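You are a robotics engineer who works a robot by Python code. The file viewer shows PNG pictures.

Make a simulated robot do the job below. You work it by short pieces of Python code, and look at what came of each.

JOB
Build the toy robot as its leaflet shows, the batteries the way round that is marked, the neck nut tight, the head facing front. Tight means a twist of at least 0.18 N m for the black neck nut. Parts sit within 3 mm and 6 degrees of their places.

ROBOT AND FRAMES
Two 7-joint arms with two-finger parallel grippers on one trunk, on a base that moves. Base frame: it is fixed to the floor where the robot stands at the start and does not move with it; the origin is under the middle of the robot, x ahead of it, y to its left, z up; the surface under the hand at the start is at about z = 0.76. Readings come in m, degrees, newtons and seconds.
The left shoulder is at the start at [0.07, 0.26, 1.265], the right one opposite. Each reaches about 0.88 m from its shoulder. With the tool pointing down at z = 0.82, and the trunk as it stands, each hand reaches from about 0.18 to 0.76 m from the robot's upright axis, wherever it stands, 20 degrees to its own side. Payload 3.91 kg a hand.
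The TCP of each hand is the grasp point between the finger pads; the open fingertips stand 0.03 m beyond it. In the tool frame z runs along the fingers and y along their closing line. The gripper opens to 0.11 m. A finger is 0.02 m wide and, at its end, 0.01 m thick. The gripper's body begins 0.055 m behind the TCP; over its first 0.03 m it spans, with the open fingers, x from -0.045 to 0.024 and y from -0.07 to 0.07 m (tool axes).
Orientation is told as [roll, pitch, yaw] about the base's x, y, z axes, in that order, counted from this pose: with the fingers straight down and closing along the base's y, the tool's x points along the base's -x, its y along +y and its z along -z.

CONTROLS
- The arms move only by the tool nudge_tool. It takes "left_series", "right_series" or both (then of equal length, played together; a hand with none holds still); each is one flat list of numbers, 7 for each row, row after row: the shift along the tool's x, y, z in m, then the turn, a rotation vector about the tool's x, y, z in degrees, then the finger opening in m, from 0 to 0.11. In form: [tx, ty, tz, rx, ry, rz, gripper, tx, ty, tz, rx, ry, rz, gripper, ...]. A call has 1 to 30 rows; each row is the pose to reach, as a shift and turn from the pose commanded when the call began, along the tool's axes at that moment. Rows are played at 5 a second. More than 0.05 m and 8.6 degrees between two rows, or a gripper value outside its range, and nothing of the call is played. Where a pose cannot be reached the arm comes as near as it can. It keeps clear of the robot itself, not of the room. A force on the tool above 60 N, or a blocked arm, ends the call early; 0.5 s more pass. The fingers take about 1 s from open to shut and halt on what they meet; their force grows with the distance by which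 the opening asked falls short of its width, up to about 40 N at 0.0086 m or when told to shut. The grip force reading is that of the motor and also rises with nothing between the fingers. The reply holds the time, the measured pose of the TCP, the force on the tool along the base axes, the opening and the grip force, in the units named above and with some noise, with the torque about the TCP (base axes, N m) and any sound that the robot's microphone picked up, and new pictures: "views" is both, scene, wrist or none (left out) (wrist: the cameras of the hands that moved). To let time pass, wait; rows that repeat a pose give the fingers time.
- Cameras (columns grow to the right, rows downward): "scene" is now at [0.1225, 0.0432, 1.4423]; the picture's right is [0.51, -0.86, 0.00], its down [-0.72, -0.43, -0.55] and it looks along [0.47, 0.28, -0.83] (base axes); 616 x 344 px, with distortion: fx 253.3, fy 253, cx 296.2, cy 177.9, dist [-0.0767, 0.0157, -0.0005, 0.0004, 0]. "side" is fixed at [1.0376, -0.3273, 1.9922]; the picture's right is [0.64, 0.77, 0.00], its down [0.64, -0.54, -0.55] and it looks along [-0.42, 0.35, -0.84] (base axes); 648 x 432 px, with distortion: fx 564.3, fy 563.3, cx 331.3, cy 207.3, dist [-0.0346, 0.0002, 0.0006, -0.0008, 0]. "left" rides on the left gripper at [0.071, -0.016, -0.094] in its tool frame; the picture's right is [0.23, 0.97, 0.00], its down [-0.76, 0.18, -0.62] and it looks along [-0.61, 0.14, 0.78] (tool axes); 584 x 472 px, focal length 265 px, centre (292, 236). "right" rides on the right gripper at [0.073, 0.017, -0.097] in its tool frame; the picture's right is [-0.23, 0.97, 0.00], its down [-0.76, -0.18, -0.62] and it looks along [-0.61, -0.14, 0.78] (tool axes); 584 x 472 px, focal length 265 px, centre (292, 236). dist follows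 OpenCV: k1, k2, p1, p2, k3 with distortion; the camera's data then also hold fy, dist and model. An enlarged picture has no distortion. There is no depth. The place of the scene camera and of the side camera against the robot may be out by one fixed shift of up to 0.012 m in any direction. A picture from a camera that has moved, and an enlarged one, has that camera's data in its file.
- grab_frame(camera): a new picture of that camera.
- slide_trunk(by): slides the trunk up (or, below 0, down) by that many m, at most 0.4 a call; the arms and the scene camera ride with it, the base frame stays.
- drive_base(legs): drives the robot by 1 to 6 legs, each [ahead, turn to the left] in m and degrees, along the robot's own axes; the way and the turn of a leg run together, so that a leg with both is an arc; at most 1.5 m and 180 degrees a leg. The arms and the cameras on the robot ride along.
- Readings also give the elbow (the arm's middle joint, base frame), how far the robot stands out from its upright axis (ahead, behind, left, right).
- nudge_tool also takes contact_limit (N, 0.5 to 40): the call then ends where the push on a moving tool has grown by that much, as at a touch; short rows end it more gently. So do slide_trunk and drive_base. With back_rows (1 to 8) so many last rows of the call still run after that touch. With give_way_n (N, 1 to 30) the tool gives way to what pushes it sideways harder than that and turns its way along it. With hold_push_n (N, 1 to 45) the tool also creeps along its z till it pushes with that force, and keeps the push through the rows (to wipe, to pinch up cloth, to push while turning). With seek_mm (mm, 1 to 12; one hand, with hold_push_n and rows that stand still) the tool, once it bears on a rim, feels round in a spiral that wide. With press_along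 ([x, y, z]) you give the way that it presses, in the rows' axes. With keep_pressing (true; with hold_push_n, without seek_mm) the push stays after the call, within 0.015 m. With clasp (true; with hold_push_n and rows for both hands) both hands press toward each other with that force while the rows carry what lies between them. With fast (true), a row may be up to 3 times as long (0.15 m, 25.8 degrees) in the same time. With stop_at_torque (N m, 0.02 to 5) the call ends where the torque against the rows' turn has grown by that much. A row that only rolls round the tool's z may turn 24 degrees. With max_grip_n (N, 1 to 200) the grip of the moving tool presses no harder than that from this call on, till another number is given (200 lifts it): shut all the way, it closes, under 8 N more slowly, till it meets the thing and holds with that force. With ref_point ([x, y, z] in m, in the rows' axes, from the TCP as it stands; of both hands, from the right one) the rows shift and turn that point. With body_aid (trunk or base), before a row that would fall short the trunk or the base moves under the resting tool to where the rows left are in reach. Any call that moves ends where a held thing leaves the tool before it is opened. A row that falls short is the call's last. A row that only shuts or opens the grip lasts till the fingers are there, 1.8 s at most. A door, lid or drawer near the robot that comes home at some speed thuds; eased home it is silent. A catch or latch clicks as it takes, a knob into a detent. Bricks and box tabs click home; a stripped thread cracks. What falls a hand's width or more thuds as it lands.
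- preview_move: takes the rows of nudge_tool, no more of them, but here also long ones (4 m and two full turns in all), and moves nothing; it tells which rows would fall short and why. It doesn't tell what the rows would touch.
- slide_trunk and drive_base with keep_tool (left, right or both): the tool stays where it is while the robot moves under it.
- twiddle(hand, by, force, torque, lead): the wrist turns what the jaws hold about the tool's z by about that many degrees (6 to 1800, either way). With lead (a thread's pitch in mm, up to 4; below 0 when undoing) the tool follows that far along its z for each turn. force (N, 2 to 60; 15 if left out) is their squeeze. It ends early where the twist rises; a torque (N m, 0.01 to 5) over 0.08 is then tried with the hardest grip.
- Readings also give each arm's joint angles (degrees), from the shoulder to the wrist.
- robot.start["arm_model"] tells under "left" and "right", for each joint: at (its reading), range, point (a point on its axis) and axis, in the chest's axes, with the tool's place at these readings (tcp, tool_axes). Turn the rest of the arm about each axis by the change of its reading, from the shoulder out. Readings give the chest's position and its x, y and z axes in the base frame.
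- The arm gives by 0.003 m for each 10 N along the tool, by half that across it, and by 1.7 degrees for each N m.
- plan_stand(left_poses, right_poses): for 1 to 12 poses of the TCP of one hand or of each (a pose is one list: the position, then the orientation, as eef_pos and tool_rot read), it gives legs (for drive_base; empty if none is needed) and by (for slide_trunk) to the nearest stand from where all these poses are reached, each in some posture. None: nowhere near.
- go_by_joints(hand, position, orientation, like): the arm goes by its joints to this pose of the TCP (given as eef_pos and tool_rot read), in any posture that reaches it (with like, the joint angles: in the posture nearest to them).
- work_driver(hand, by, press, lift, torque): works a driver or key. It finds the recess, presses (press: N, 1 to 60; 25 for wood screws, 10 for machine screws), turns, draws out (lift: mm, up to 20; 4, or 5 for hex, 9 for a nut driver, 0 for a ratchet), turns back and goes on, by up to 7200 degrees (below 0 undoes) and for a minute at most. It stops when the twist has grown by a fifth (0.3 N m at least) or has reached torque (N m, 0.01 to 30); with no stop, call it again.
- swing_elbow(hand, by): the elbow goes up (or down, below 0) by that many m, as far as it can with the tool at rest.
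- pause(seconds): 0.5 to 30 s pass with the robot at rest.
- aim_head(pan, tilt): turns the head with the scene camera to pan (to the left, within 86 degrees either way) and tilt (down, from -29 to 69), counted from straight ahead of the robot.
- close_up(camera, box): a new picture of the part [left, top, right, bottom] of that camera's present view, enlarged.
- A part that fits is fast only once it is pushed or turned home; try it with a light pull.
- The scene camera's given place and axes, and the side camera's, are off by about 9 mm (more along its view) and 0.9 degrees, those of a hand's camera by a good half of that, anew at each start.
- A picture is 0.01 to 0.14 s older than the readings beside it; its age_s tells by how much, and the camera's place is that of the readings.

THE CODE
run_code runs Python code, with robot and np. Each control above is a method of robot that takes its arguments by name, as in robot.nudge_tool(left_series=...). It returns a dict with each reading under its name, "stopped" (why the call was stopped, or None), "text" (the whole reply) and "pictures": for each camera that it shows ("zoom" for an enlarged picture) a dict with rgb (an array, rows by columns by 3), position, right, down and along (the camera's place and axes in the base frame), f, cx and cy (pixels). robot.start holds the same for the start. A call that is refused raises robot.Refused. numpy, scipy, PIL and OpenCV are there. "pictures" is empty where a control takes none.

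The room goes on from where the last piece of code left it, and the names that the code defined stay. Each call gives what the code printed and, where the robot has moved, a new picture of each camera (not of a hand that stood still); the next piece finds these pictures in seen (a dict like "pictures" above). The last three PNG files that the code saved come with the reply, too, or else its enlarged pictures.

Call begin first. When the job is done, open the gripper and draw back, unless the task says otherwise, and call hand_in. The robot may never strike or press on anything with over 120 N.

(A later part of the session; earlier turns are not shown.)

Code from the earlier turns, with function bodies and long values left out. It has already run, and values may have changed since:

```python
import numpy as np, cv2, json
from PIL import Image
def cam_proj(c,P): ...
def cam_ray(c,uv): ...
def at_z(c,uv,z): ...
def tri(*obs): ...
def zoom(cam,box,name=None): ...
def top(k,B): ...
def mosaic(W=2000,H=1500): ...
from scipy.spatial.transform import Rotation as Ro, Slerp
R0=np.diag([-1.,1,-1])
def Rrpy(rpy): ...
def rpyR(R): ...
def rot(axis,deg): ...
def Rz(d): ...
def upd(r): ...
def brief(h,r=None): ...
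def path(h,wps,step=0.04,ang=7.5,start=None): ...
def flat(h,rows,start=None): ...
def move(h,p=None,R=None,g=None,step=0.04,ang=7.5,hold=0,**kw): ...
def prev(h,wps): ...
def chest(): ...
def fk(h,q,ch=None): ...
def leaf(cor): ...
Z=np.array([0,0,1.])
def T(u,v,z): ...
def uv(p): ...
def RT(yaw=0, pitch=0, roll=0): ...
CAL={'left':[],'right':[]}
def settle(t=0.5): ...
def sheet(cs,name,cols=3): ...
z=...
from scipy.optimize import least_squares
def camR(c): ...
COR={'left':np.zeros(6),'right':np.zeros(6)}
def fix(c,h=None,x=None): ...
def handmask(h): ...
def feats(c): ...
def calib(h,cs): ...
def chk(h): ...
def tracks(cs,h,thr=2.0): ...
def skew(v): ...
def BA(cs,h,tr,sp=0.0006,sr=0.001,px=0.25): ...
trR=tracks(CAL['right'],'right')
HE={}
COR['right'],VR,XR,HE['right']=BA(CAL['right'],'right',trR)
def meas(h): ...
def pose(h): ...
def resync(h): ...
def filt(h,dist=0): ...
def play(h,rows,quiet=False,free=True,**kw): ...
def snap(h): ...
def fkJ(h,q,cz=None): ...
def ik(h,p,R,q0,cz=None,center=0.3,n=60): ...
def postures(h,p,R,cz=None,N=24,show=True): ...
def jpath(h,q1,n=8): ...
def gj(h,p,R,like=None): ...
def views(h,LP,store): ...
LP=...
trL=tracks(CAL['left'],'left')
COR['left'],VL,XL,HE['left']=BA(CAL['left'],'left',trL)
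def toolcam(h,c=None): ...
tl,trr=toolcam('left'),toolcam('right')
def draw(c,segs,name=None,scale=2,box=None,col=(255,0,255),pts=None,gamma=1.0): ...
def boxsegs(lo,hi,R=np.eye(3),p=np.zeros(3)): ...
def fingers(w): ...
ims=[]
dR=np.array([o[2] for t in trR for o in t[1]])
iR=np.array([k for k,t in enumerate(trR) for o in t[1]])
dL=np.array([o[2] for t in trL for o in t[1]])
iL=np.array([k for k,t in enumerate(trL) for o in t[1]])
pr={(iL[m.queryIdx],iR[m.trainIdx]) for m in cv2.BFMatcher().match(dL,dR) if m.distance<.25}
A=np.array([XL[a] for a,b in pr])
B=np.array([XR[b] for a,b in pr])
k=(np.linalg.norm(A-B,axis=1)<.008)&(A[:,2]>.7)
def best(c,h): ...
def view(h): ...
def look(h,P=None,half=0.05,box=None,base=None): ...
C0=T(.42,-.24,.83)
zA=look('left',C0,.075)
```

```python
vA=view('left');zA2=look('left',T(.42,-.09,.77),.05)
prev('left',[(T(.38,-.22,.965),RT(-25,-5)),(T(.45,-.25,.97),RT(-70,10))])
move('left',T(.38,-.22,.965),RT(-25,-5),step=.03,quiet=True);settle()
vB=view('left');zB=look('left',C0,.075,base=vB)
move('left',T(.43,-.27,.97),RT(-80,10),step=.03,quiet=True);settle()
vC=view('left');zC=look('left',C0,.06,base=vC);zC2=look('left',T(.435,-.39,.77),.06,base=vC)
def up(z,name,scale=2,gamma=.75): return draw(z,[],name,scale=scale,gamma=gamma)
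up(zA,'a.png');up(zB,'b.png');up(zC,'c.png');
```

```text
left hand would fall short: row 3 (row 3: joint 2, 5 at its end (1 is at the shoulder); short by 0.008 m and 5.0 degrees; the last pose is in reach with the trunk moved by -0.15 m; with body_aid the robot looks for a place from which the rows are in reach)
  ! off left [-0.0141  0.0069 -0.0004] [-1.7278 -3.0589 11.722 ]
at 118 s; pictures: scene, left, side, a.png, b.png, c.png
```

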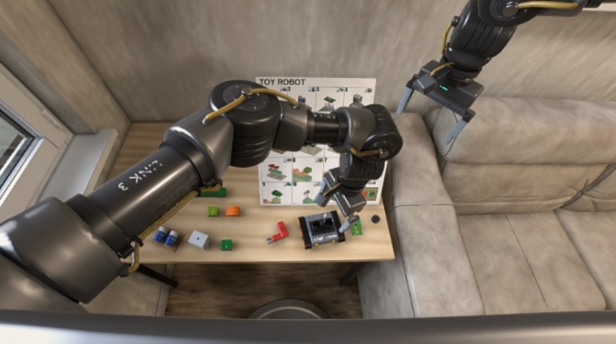

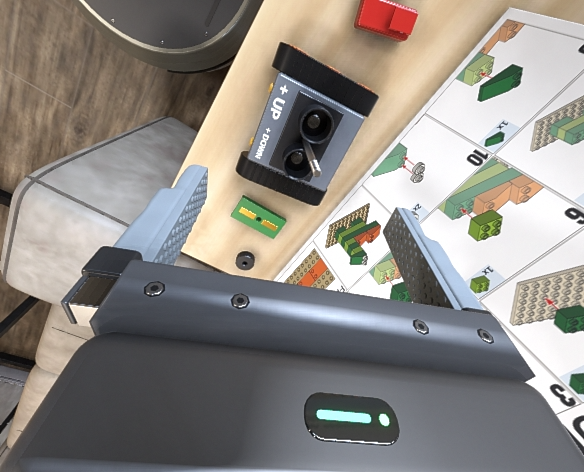

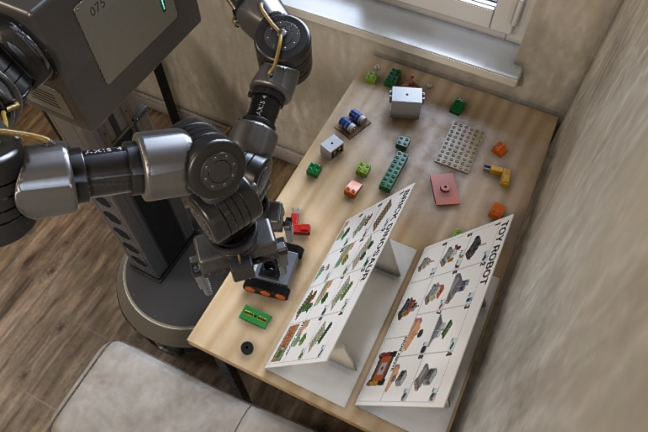

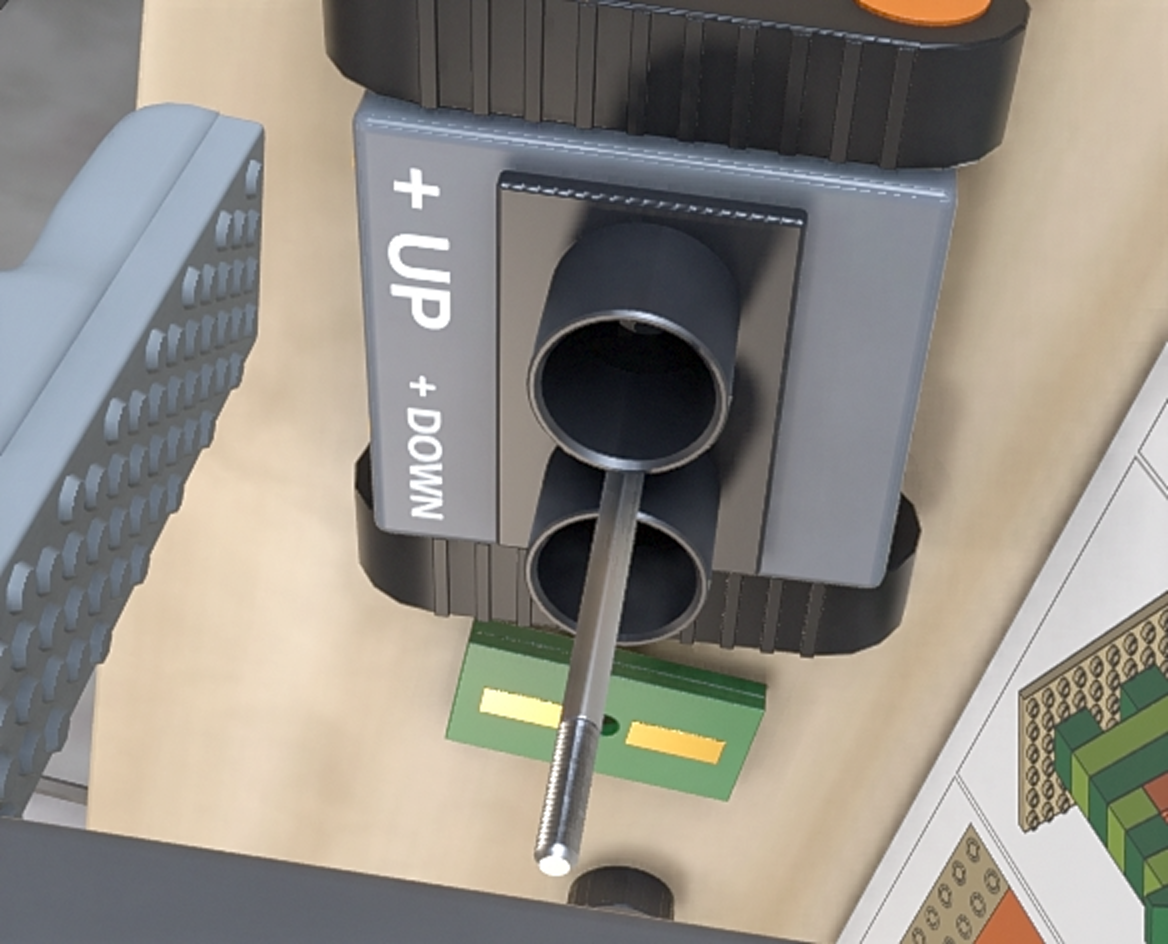

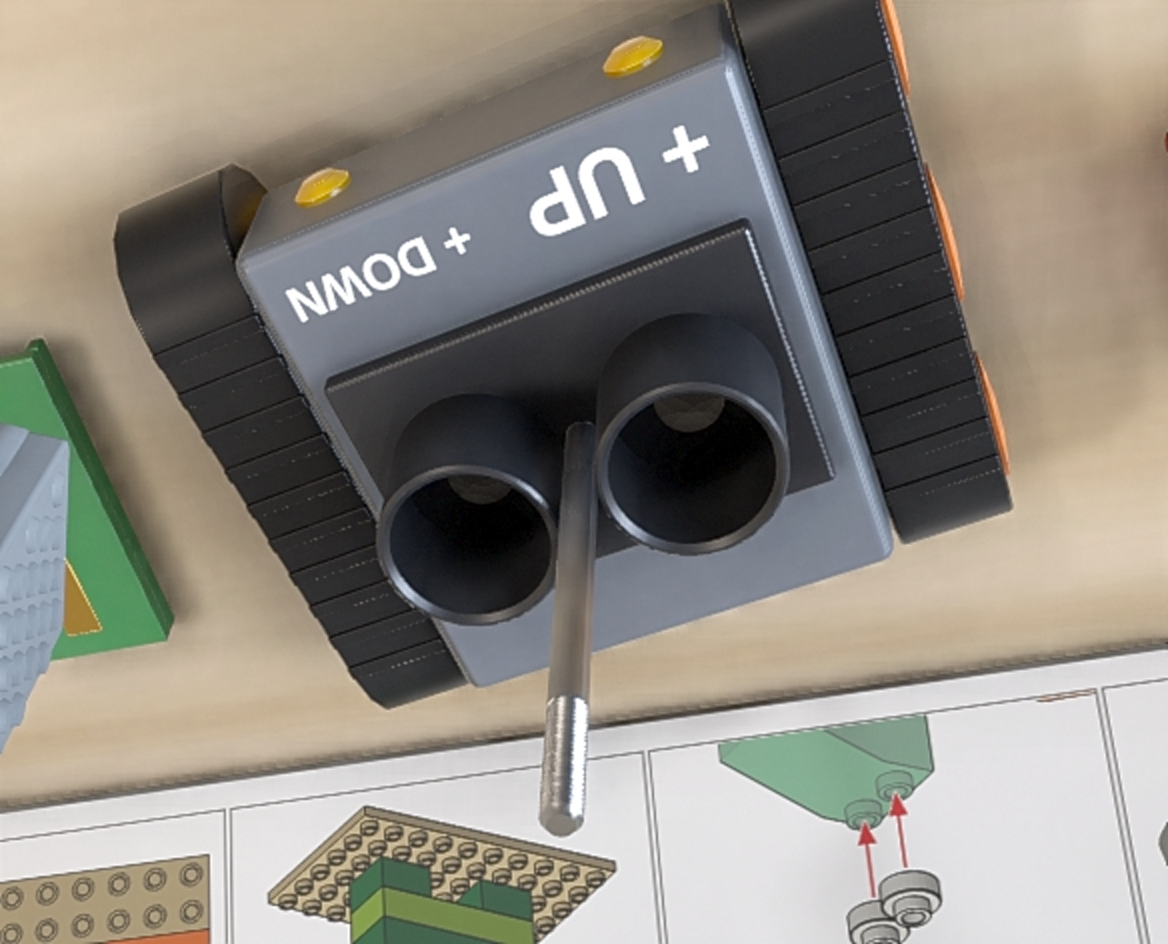

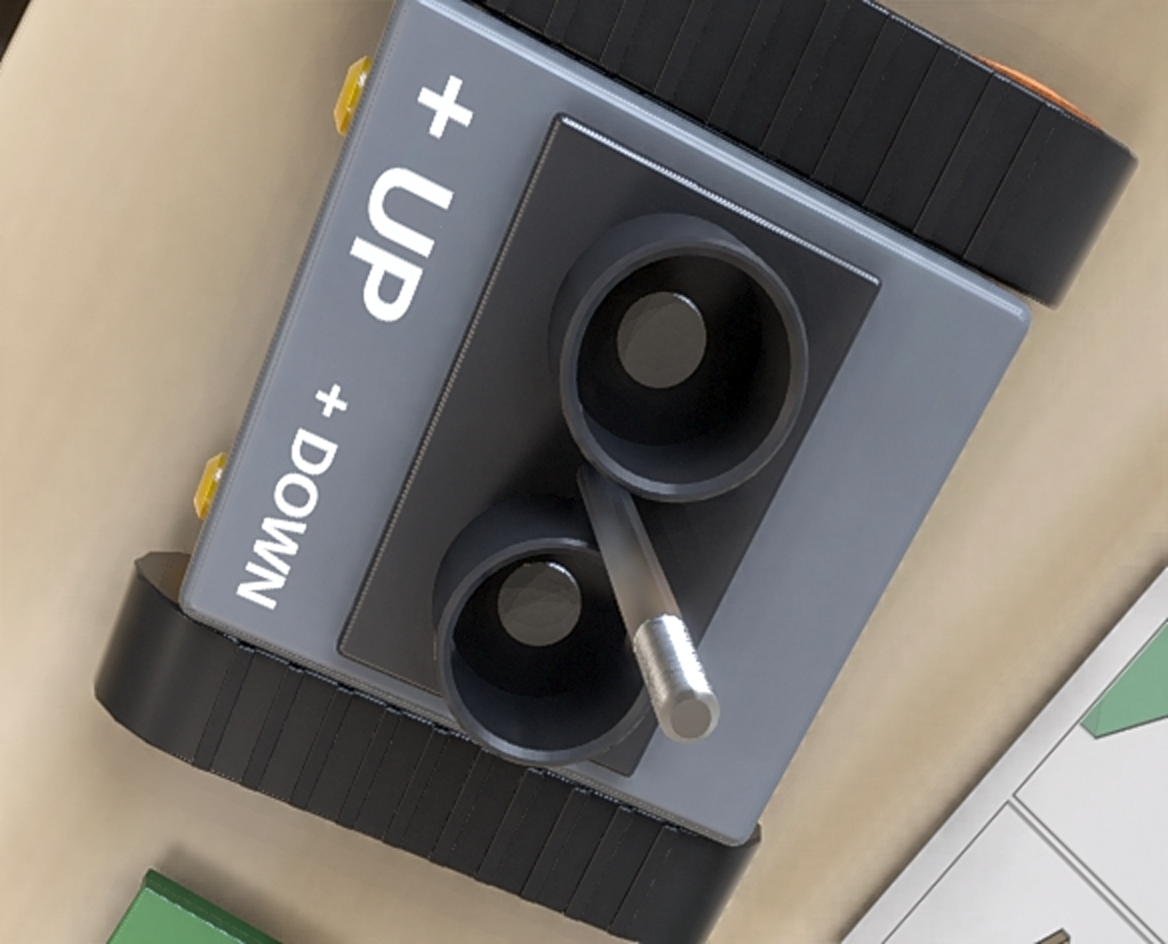

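```python
def ok(h,rows):
    sub=rows if len(rows)<=30 else [rows[int(i)] for i in np.linspace(0,len(rows)-1,30).round()]
    t=robot.preview_move(**{h+'_series':flat(h,sub)})['text']
    if 'every row is in reach' not in t: print('PREVIEW',t);return False
    return True
def move(h,p=None,R=None,g=None,step=0.04,ang=7.5,hold=0,check=True,**kw):
    rows=path(h,[(p,R,g)],step,ang);rows+=[rows[-1]]*hold
    if check and not ok(h,rows): raise RuntimeError('not reachable')
    return play(h,rows,**kw)
def moves(h,wps,step=0.04,ang=7.5,hold=0,check=True,**kw):
    rows=path(h,wps,step,ang);rows+=[rows[-1]]*hold
    if check and not ok(h,rows): raise RuntimeError('not reachable')
    return play(h,rows,**kw)
def tri2(*obs,s=2): return tri(*[(c,(q[0]/s,q[1]/s)) for c,q in obs if q is not None])
PT={'tip':[(555,865),(562,823),(690,716)],'w1':[(629,391),(693,468),(683,368)],'w2':[(617,575),(467,544),(546,650)],
'fu':[(501,183),(747,228),(563,117)],'bu':[(804,222),(833,476),(880,283)],'fd':[(498,544),(326,390),(338,652)],'bd':[(759,573),None,(631,776)],
'+u':[(416,189),(686,149),(445,107)],'+d':[(423,386),(457,241),(331,401)],'thr':[(580,727),(567,707),(659,636)]}
W={}
for k,v in PT.items():
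    W[k],e=tri2(*zip((zA,zB,zC),v));print(k,W[k],uv(W[k]),e)
d=(W['fu']-W['fd']+W['bu']-W['bd'])/2;e=(W['bu']-W['fu']+W['bd']-W['fd'])/2
print(np.linalg.norm(d),np.linalg.norm(e),np.degrees(np.arctan2(d[1],d[0]))-90,np.degrees(np.arctan2(e[1],e[0])),np.linalg.norm(W['w1']-W['w2']),(W['w1']+W['w2'])/2,(W['fu']+W['bu']+W['fd']+W['bd'])/4)
resync('left')
```

```text
tip [ 0.4888 -0.0412  0.906 ] [ 0.4266 -0.2422  0.906 ] [0.0004 0.0002 0.0002]
w1 [ 0.4776 -0.025   0.8289] [ 0.4231 -0.2228  0.8289] [0.0004 0.0003 0.0002]
w2 [ 0.4999 -0.0576  0.8284] [ 0.4298 -0.2618  0.8284] [0.0004 0.0006 0.0003]
fu [ 0.448  -0.0236  0.8041] [ 0.3969 -0.2091  0.8041] [0.0006 0.0003 0.0003]
bu [0.487  0.0035 0.8039] [ 0.4437 -0.2009  0.8039] [0.0006 0.0004 0.0004]
fd [ 0.4909 -0.0858  0.8047] [ 0.4098 -0.2836  0.8047] [0.0006 0.0004 0.0004]
bd [ 0.5306 -0.0588  0.8034] [ 0.4571 -0.2757  0.8034] [0.0003 0.0003]
+u [ 0.4396 -0.0359  0.8007] [ 0.3841 -0.2167  0.8007] [0.0006 0.0004 0.0004]
+d [ 0.4621 -0.0682  0.8005] [ 0.391  -0.2555  0.8005] [0.0006 0.0005 0.0003]
thr [ 0.4888 -0.0412  0.8814] [ 0.4266 -0.2422  0.8814] [0.0004 0.0005 0.0002]
0.0758214627229642 0.047738074097727935 34.767356058834366 34.4959090197142 0.03949213153504062 [ 0.4888 -0.0413  0.8286] [ 0.4891 -0.0412  0.804 ]
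at 118 s; pictures: none, as the robot has not moved
```

```python
CH=dict(p=np.array([0.4888,-0.0412,0.]),psi=34.6)
def CP(a,b,z): return CH['p']+Rz(CH['psi'])@np.array([a,b,0])+[0,0,z]
def circ(c,r,R=np.eye(3),n=48):
    t=np.linspace(0,2*np.pi,n+1);return np.array(c)+(np.c_[r*np.cos(t),r*np.sin(t),0*t])@R.T
def chassis_segs():
    S=[]
    for b in(-.0198,.0198): S+=[circ(CP(0,b,.8286),.0137),circ(CP(0,b,.8286),.0158),circ(CP(0,b,.805),.006)]
    S+=[circ(CP(0,0,z),r) for z,r in((.906,.0018),(.903,.003),(.8814,.003),(.804,.003))]
    S.append(np.array([CP(a*.024,b*.038,.804) for a,b in((1,1),(1,-1),(-1,-1),(-1,1),(1,1))]))
    return S
draw(zC,chassis_segs(),'a.png',gamma=.7)
up(zA2,'b.png');up(zC2,'c.png');
```

```text
at 118 s; pictures: a.png, b.png, c.png
```

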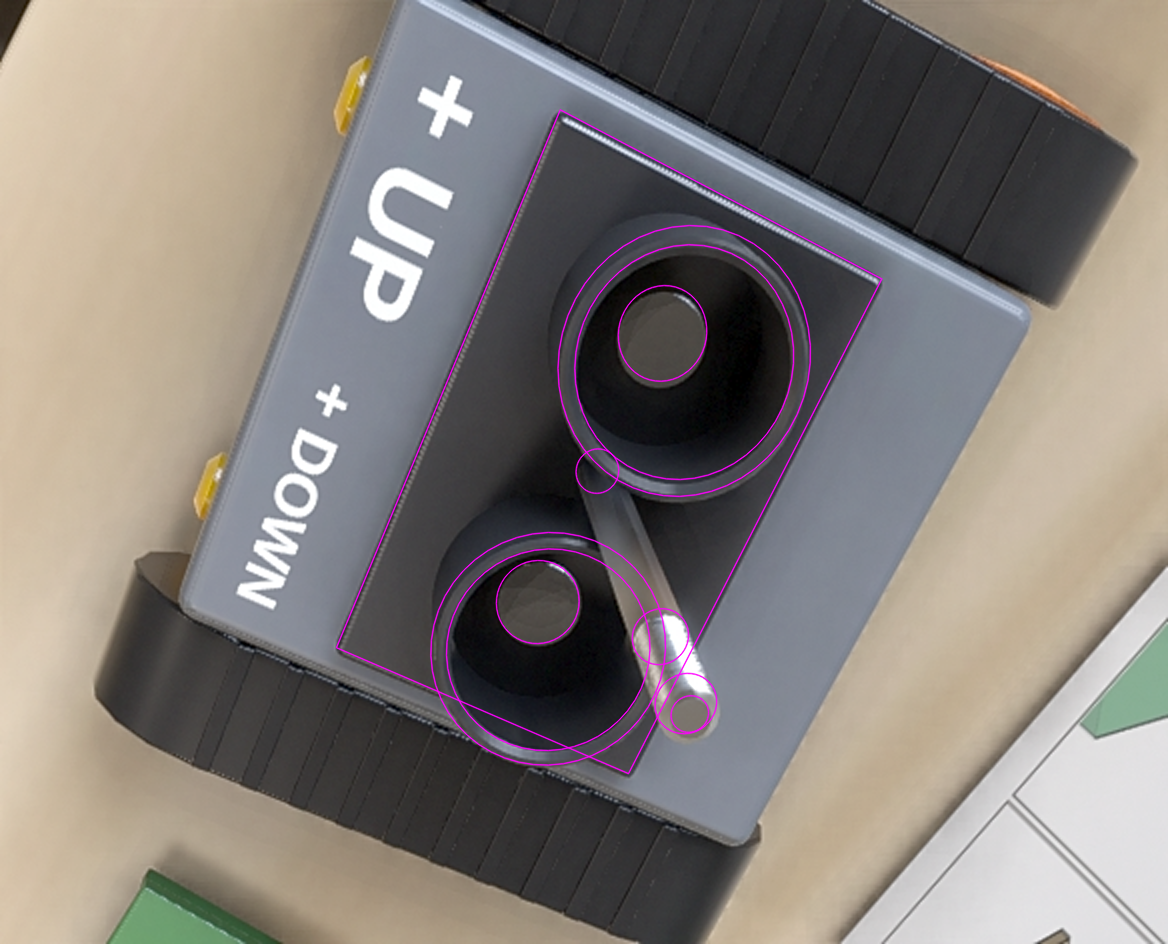

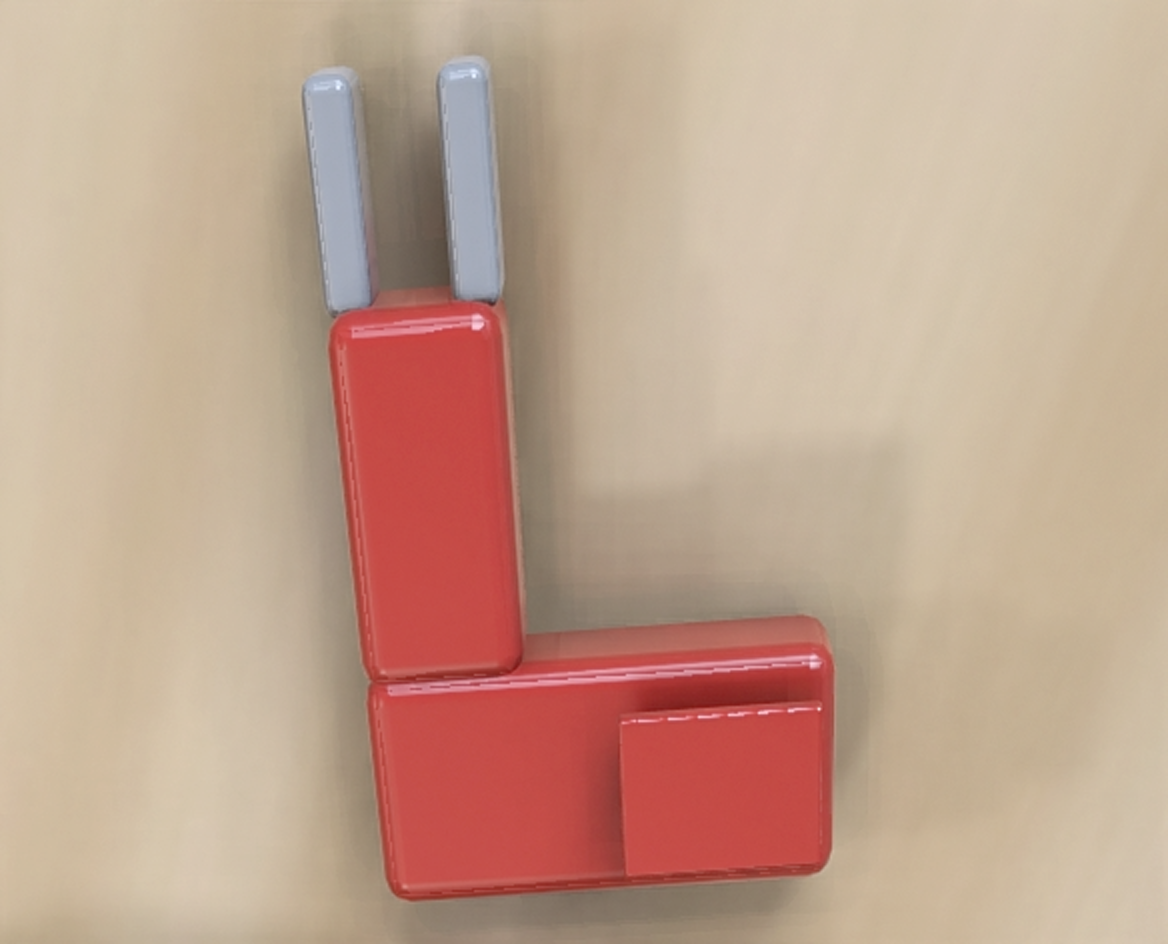

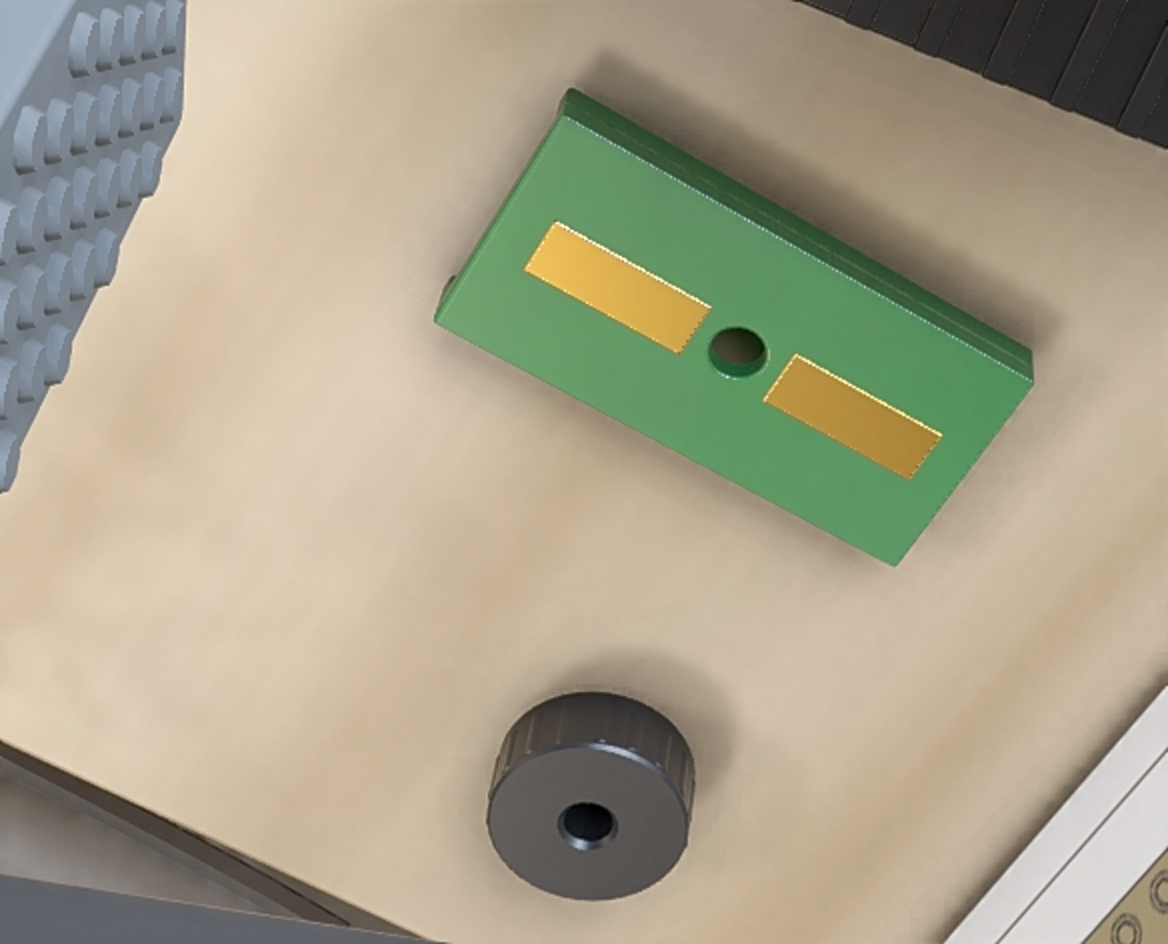

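```python
moves('left',[(T(.43,-.15,1.0),RT(-70,0)),(T(.44,.15,.98),RT(-70,0)),(T(.41,.22,.90),RT(-90,-10))],quiet=True);settle()
B0=T(.392,.272,.78)
v1=view('left');z1=look('left',B0,.05,base=v1);z1h=look('left',T(.38,.165,.785),.04,base=v1)
move('left',T(.41,.27,.89),RT(-10,5),quiet=True);settle()
v2=view('left');z2=look('left',B0,.05,base=v2);z2h=look('left',T(.38,.165,.785),.04,base=v2)
up(z1,'a.png');up(z2,'b.png');
```

```text
at 125 s; pictures: scene, left, side, a.png, b.png
```

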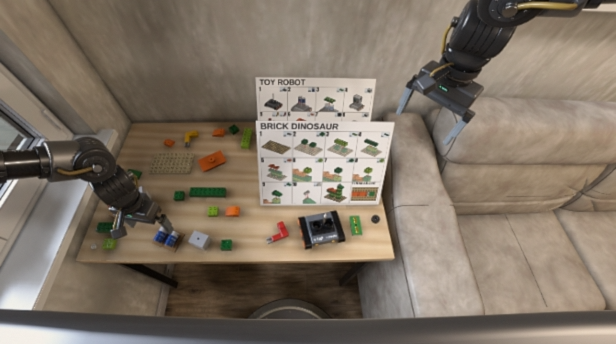

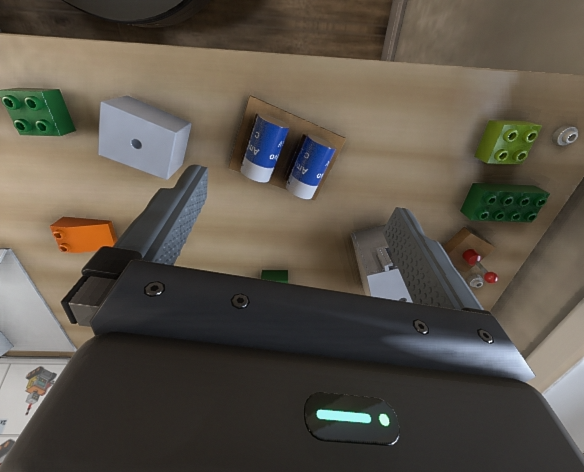

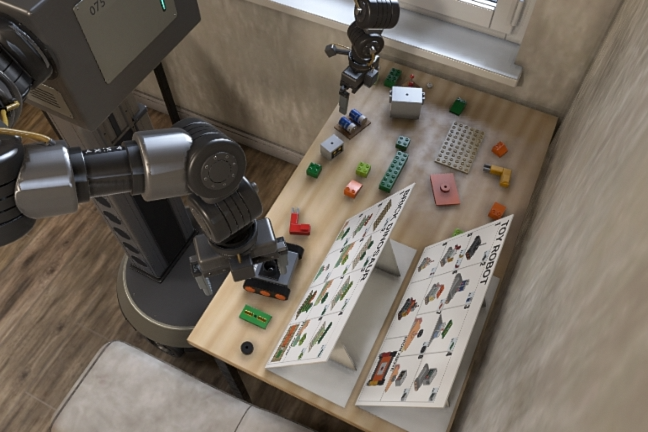

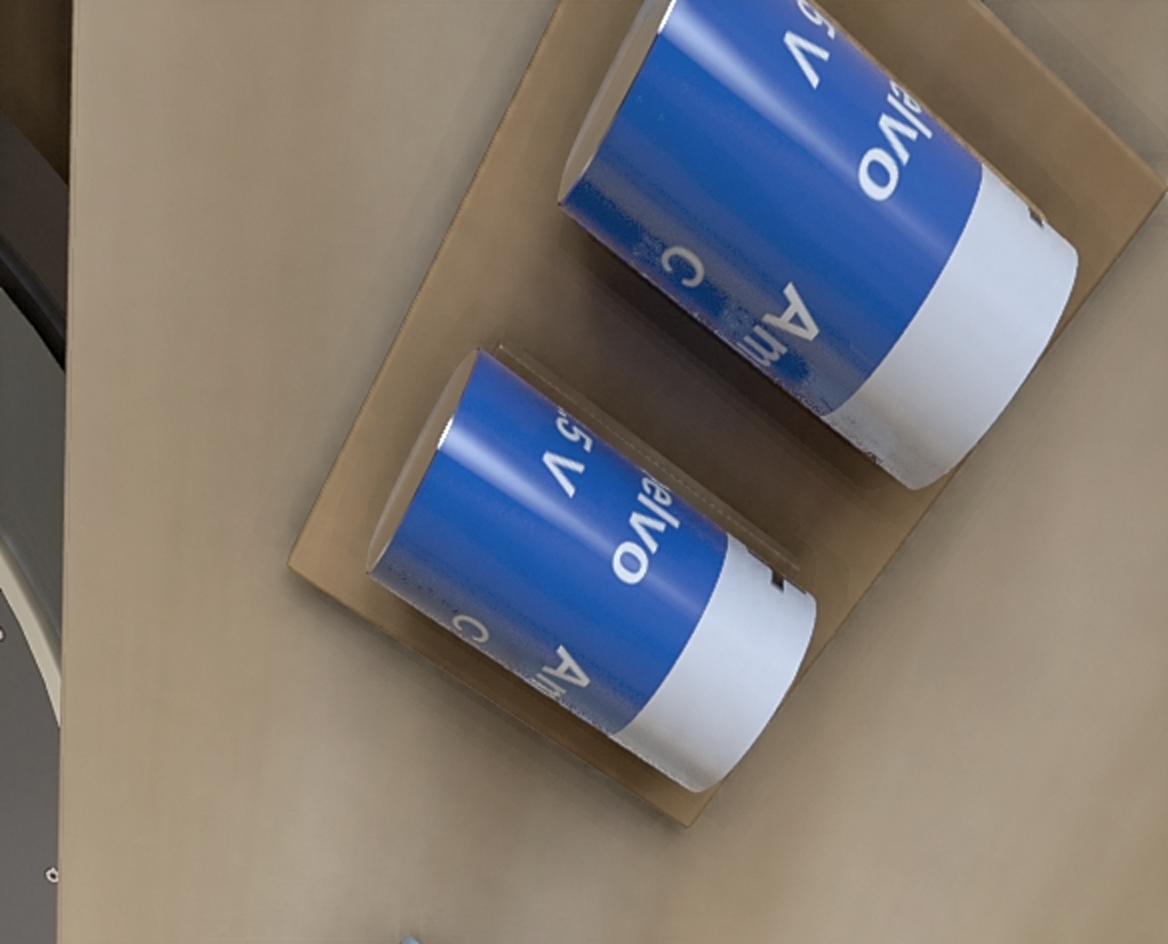

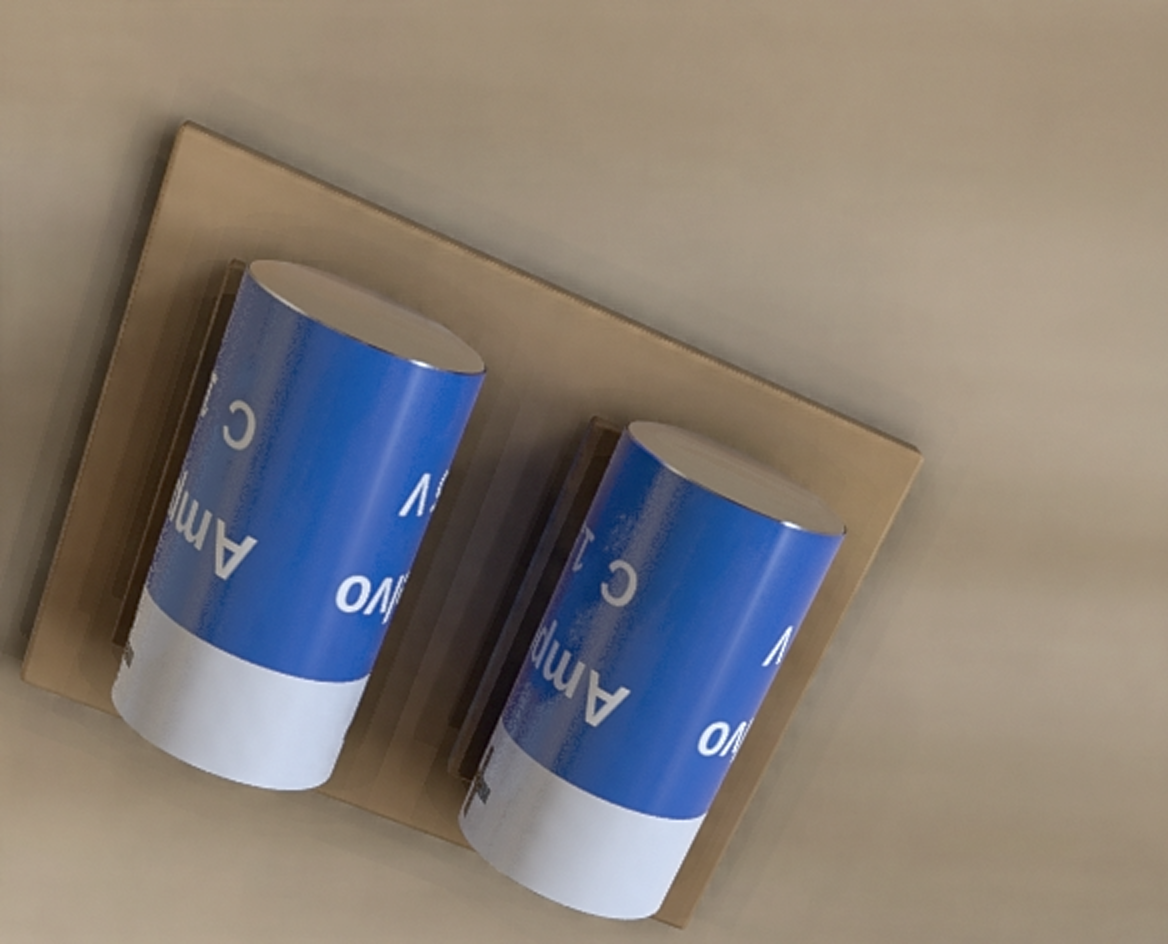

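```python
from scipy.ndimage import map_coordinates, gaussian_filter
for a,b in [((424,460),(366,317)),((630,563),(354,593)),((879,175),(716,738)),((289,566),(187,122)),((689,826),(22,677)),((1167,188),(684,928))]:
    print(tri2((z1,a),(z2,b)))
def line(a,b,n=14,m=0.08): 
    t=np.linspace(m,1-m,n)[:,None];return np.array(a)*(1-t)+np.array(b)*t
def cyl(c,p0,a,r,L,rings=(),ends=(1,1),side=(0,1)):
    """visible edges of a cylinder from p0 along a"""
    a=a/np.linalg.norm(a);w=c['position']-p0;h=w@a;w=w-h*a;d=np.linalg.norm(w);e1=w/d;e2=np.cross(a,e1);th=np.arccos(r/d);S=[]
    for sg in(-1,1):
        o=r*(np.cos(th)*e1+sg*np.sin(th)*e2);S.append(line(p0+o+a*L*side[0],p0+o+a*L*side[1],20,.04))
    def arc(s_,full):
        t=np.linspace(-np.pi,np.pi,36)[:-1] if full else np.linspace(-th*.93,th*.93,20)
        return p0+a*s_+r*(np.cos(t)[:,None]*e1+np.sin(t)[:,None]*e2)
    if ends[0]: S.append(arc(0,ends[0]==2))
    if ends[1]: S.append(arc(L,ends[1]==2))
    return S+[arc(s_,False) for s_ in rings]
def edgefit(model,x0,cams,ranges=(10,5,3,2),prior=None,mask=None,verbose=True,thr=3):
    """model(x,cam,k)->list of 3D polylines"""
    x=np.array(x0,float);x00=x.copy();ims=[gaussian_filter((255*(c['rgb']/255.)**.7),(0.9,0.9,0)) for c in cams]
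    for rg in ranges:
        obs=[]
        for k,(c,im) in enumerate(zip(cams,ims)):
            Q=[cam_proj(c,s_) for s_ in model(x,c,k)];Tn=np.concatenate([np.gradient(q,axis=0) for q in Q]);q=np.concatenate(Q)
            Tn/=np.linalg.norm(Tn,axis=1,keepdims=True)+1e-9;N=np.c_[-Tn[:,1],Tn[:,0]];ts=np.arange(-rg-1,rg+1.01,.25);prof=0
            for dt in(-1.5,0,1.5):
                sp=q[:,None]+N[:,None]*ts[None,:,None]+Tn[:,None]*dt-.5
                prof=prof+np.stack([map_coordinates(im[...,ch],[sp[...,1],sp[...,0]],order=1,mode='nearest') for ch in range(3)],-1)/3
            g=np.linalg.norm(prof[:,8:]-prof[:,:-8],axis=2)/2;tt=ts[4:-4];j=np.argmax(g*np.exp(-.5*(tt/rg/1.2)**2),1)
            gm=g[np.arange(len(g)),j];H,W_=im.shape[:2]
            good=(gm>thr)&(j>0)&(j<len(tt)-1)&(q[:,0]>3)&(q[:,0]<W_-3)&(q[:,1]>3)&(q[:,1]<H-3)
            if mask is not None: good&=mask(k,q,np.concatenate(model(x,c,k)))
            obs.append((q+N*tt[j][:,None],N,good))
        def res(x):
            o=[((cam_proj(c,np.concatenate(model(x,c,k)))-q)*N).sum(1)[gd] for k,(c,(q,N,gd)) in enumerate(zip(cams,obs))]
            if prior is not None: o.append((x-x00)/np.array(prior)*.5)
            return np.concatenate(o)
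        o=least_squares(res,x,loss='cauchy',f_scale=max(rg/4,.6),x_scale='jac');x=o.x
    if verbose: print('fit',x,'med px',round(float(np.median(np.abs(o.fun))),2),'n',len(o.fun))
    return x
def dirv(psi,el=0): return np.array([np.cos(np.radians(psi))*np.cos(np.radians(el)),np.sin(np.radians(psi))*np.cos(np.radians(el)),np.sin(np.radians(el))])
```

```text
(array([0.2396, 0.3843, 0.7747]), array([0.0001, 0.0001]))
(array([0.2625, 0.3943, 0.7876]), array([0.0001, 0.0001]))
(array([0.2589, 0.4366, 0.7875]), array([0.0002, 0.0002]))
(array([0.2336, 0.3601, 0.7635]), array([0.0004, 0.0004]))
(array([0.2976, 0.3655, 0.7625]), array([0.0001, 0.0001]))
(array([0.2899, 0.4534, 0.7625]), array([0.0001, 0.0001]))
at 125 s; pictures: none, as the robot has not moved
```

```python
def m2(x,c,k):
    return cyl(c,np.array([x[0],x[1],x[6]]),dirv(x[2]),x[7],x[8],rings=[x[9]],ends=(2,1))+cyl(c,np.array([x[3],x[4],x[6]]),dirv(x[5]),x[7],x[8],rings=[x[9]],ends=(2,1))
xb=edgefit(m2,[.2396,.3843,5,.2359,.4265,5,.7752,.0131,.048,.035],[z1,z2])
sheet([draw(z,m2(xb,z,0),scale=1.5) for z in(z1,z2)],'a.png',2)
BAT={'R':(np.array([xb[0],xb[1],xb[6]]),xb[2]),'L':(np.array([xb[3],xb[4],xb[6]]),xb[5])}
def RB(psi,pitch=0,roll=0): return Rz(psi)@rot([0,1,0],pitch)@rot([1,0,0],roll)@R0
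for nm,p,R in [('A pick',BAT['R'][0]+[.05,0,.02],RB(5,45)),('B pick',BAT['R'][0]+[0,0,.02],RB(185,45)),('A place',CP(0,.03,.86),RB(34.6-90,-45)),('A place hi',CP(0,.03,.92),RB(34.6-90,-45)),('B place from right',CP(0,-.03,.86),RB(34.6+90,-45)),('B place from left',CP(0,-.01,.86),RB(34.6-90,-45))]:
    print(nm);postures('left',p,R,N=20)
```

```text
fit [0.2391 0.3845 5.0114 0.2354 0.4267 4.9904 0.7769 0.0133 0.048  0.0346] med px 0.26 n 436
A pick
   [  33.    8.  -31.   29.   57. -113.  -68.] mg 2 elbow uvz [0.31 0.15 1.08] j5 [0.49 0.13 0.93]
B pick
   [  14.   61.  -87.   95.   27.  -17. -119.] mg 49 elbow uvz [0.14 0.44 1.18] j5 [0.2  0.33 0.98]
   [ -15.   53.  -38.   96.    5.  -14. -135.] mg 37 elbow uvz [0.05 0.42 1.14] j5 [0.2  0.33 0.98]
   [ -24.   39.  -10.   96.  -15.  -15. -148.] mg 24 elbow uvz [-0.    0.36  1.09] j5 [0.19 0.33 0.97]
   [ 40. -14. 110.  93.  50. -95.   7.] mg 9 elbow uvz [0.31 0.06 1.08] j5 [0.3  0.27 0.98]
A place
   [ 41.  17. -86.  87. -27. -21.  46.] mg 40 elbow uvz [0.33 0.2  1.1 ] j5 [ 0.41 -0.01  1.03]
   [ 25.  12. -57.  85. -43. -29.  28.] mg 35 elbow uvz [0.26 0.17 1.05] j5 [ 0.4  -0.01  1.02]
A place hi
   [ 47.  19. -85.  97. -33. -26.  56.] mg 42 elbow uvz [0.35 0.21 1.13] j5 [ 0.42 -0.01  1.09]
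   [ 30.  14. -57.  96. -51. -33.  42.] mg 33 elbow uvz [0.28 0.18 1.06] j5 [ 0.42 -0.01  1.08]
B place from right
B place from left
   [ 42.  11. -86.  81. -27. -21.  47.] mg 34 elbow uvz [0.34 0.16 1.1 ] j5 [ 0.41 -0.05  1.03]
   [ 28.   7. -60.  80. -40. -29.  29.] mg 30 elbow uvz [0.27 0.14 1.05] j5 [ 0.41 -0.05  1.02]
at 125 s; pictures: a.png
```

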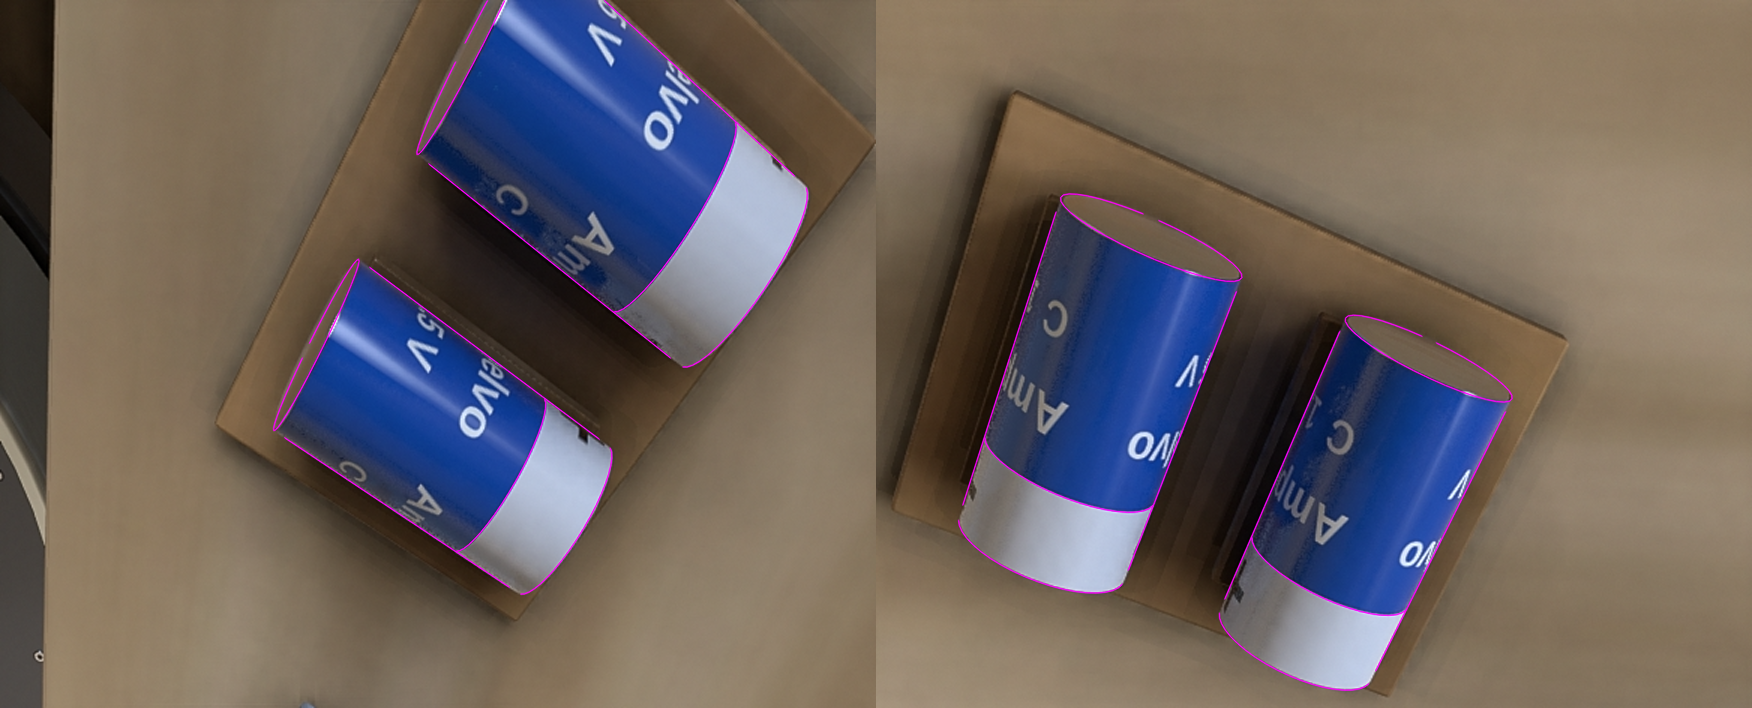

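```python
def batgrasp(p0,psi,s_t=.015,h_t=-.001):
    a=dirv(psi);R=RB(psi+180,45);tip=p0+a*s_t+Z*h_t
    return tip-.03*R[:,2],R
p0=BAT['R'][0].copy();p0[2]=.7765
pg,Rg=batgrasp(p0,BAT['R'][1]);print(pg,Rg[:,2])
moves('left',[(T(.41,.25,.93),RB(-30,0),.033),(T(.40,.25,.92),RB(-110,0)),(T(.38,.25,.90),RB(-175,10)),(pg+[0,0,.045],Rg)],quiet=False);settle()
v=view('left');z=look('left',BAT['R'][0]+[.02,.01,0],.06,base=v)
xb2=edgefit(m2,xb,[z],prior=[.002,.002,2,.002,.002,2,.0005,.0001,.0002,.0002])
draw(z,m2(xb2,z,0)+[s_@Rg.T+pg for s_ in fingers(.033)],'a.png');
```

```text
[0.2329 0.3839 0.7967] [ 0.7044  0.0618 -0.7071]
PREVIEW left hand would fall short: row 24, 25, 26, 27, 28, 29, 30 (row 24: joint 5, 7 at its end (1 is at the shoulder); short by 0.002 m and 119.0 degrees; another posture of the arm reaches the last pose; with body_aid the robot looks for a place from which the rows are in reach)
Traceback (most recent call last):
  File "code32", line 7, in <module>
    moves('left',[(T(.41,.25,.93),RB(-30,0),.033),(T(.40,.25,.92),RB(-110,0)),(T(.38,.25,.90),RB(-175,10)),(pg+[0,0,.045],Rg)],quiet=False);settle()
    ~~~~~^^^^^^^^^^^^^^^^^^^^^^^^^^^^^^^^^^^^^^^^^^^^^^^^^^^^^^^^^^^^^^^^^^^^^^^^^^^^^^^^^^^^^^^^^^^^^^^^^^^^^^^^^^^^^^^^^^^^^^^^^^^^^^^^^^
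  File "code27", line 13, in moves
    if check and not ok(h,rows): raise RuntimeError('not reachable')
                                 ^^^^^^^^^^^^^^^^^^^^^^^^^^^^^^^^^^^
RuntimeError: not reachable
at 125 s; pictures: scene, side
```

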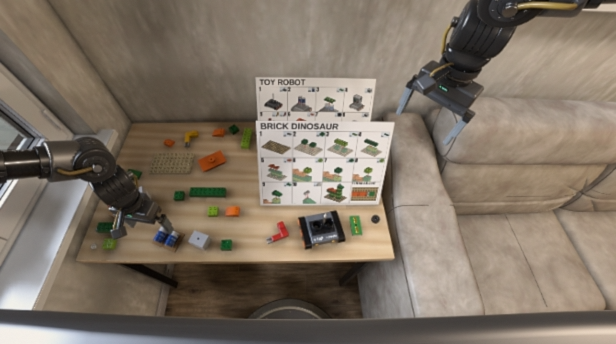

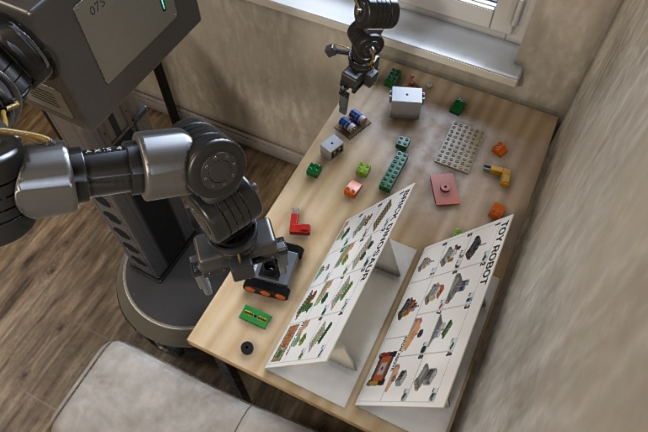

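```python
moves('left',[(T(.41,.25,.93),RB(-30,0),.033),(T(.40,.25,.92),RB(-110,0))],quiet=True)
moves('left',[(T(.38,.25,.90),RB(-175,10)),(pg+[0,0,.045],Rg)]);settle()
v=view('left');z=look('left',BAT['R'][0]+[.02,.01,0],.06,base=v)
xb2=edgefit(m2,xb,[z],prior=[.002,.002,2,.002,.002,2,.0005,.0001,.0002,.0002])
draw(z,m2(xb2,z,0)+[s_@Rg.T+pg for s_ in fingers(.033)],'a.png');
```

```text
left [0.2341, 0.3851, 0.8422] [-0.1, 44.9, -175.4] F [0.3, 0.2, -0.2] M [0.02, -0.01, 0.0] w 0.0328 gf 0.1 j [40.1, 64.8, -123.6, 104.5, 39.9, -23.9, -114.0] stop None ["left joints allow a turn about the tool's z of: [60.0, -290.0]"]
fit [0.2387 0.3837 5.3317 0.2349 0.426  5.1905 0.7766 0.0132 0.0479 0.0345] med px 0.23 n 216
at 133 s; pictures: scene, left, side, a.png
```

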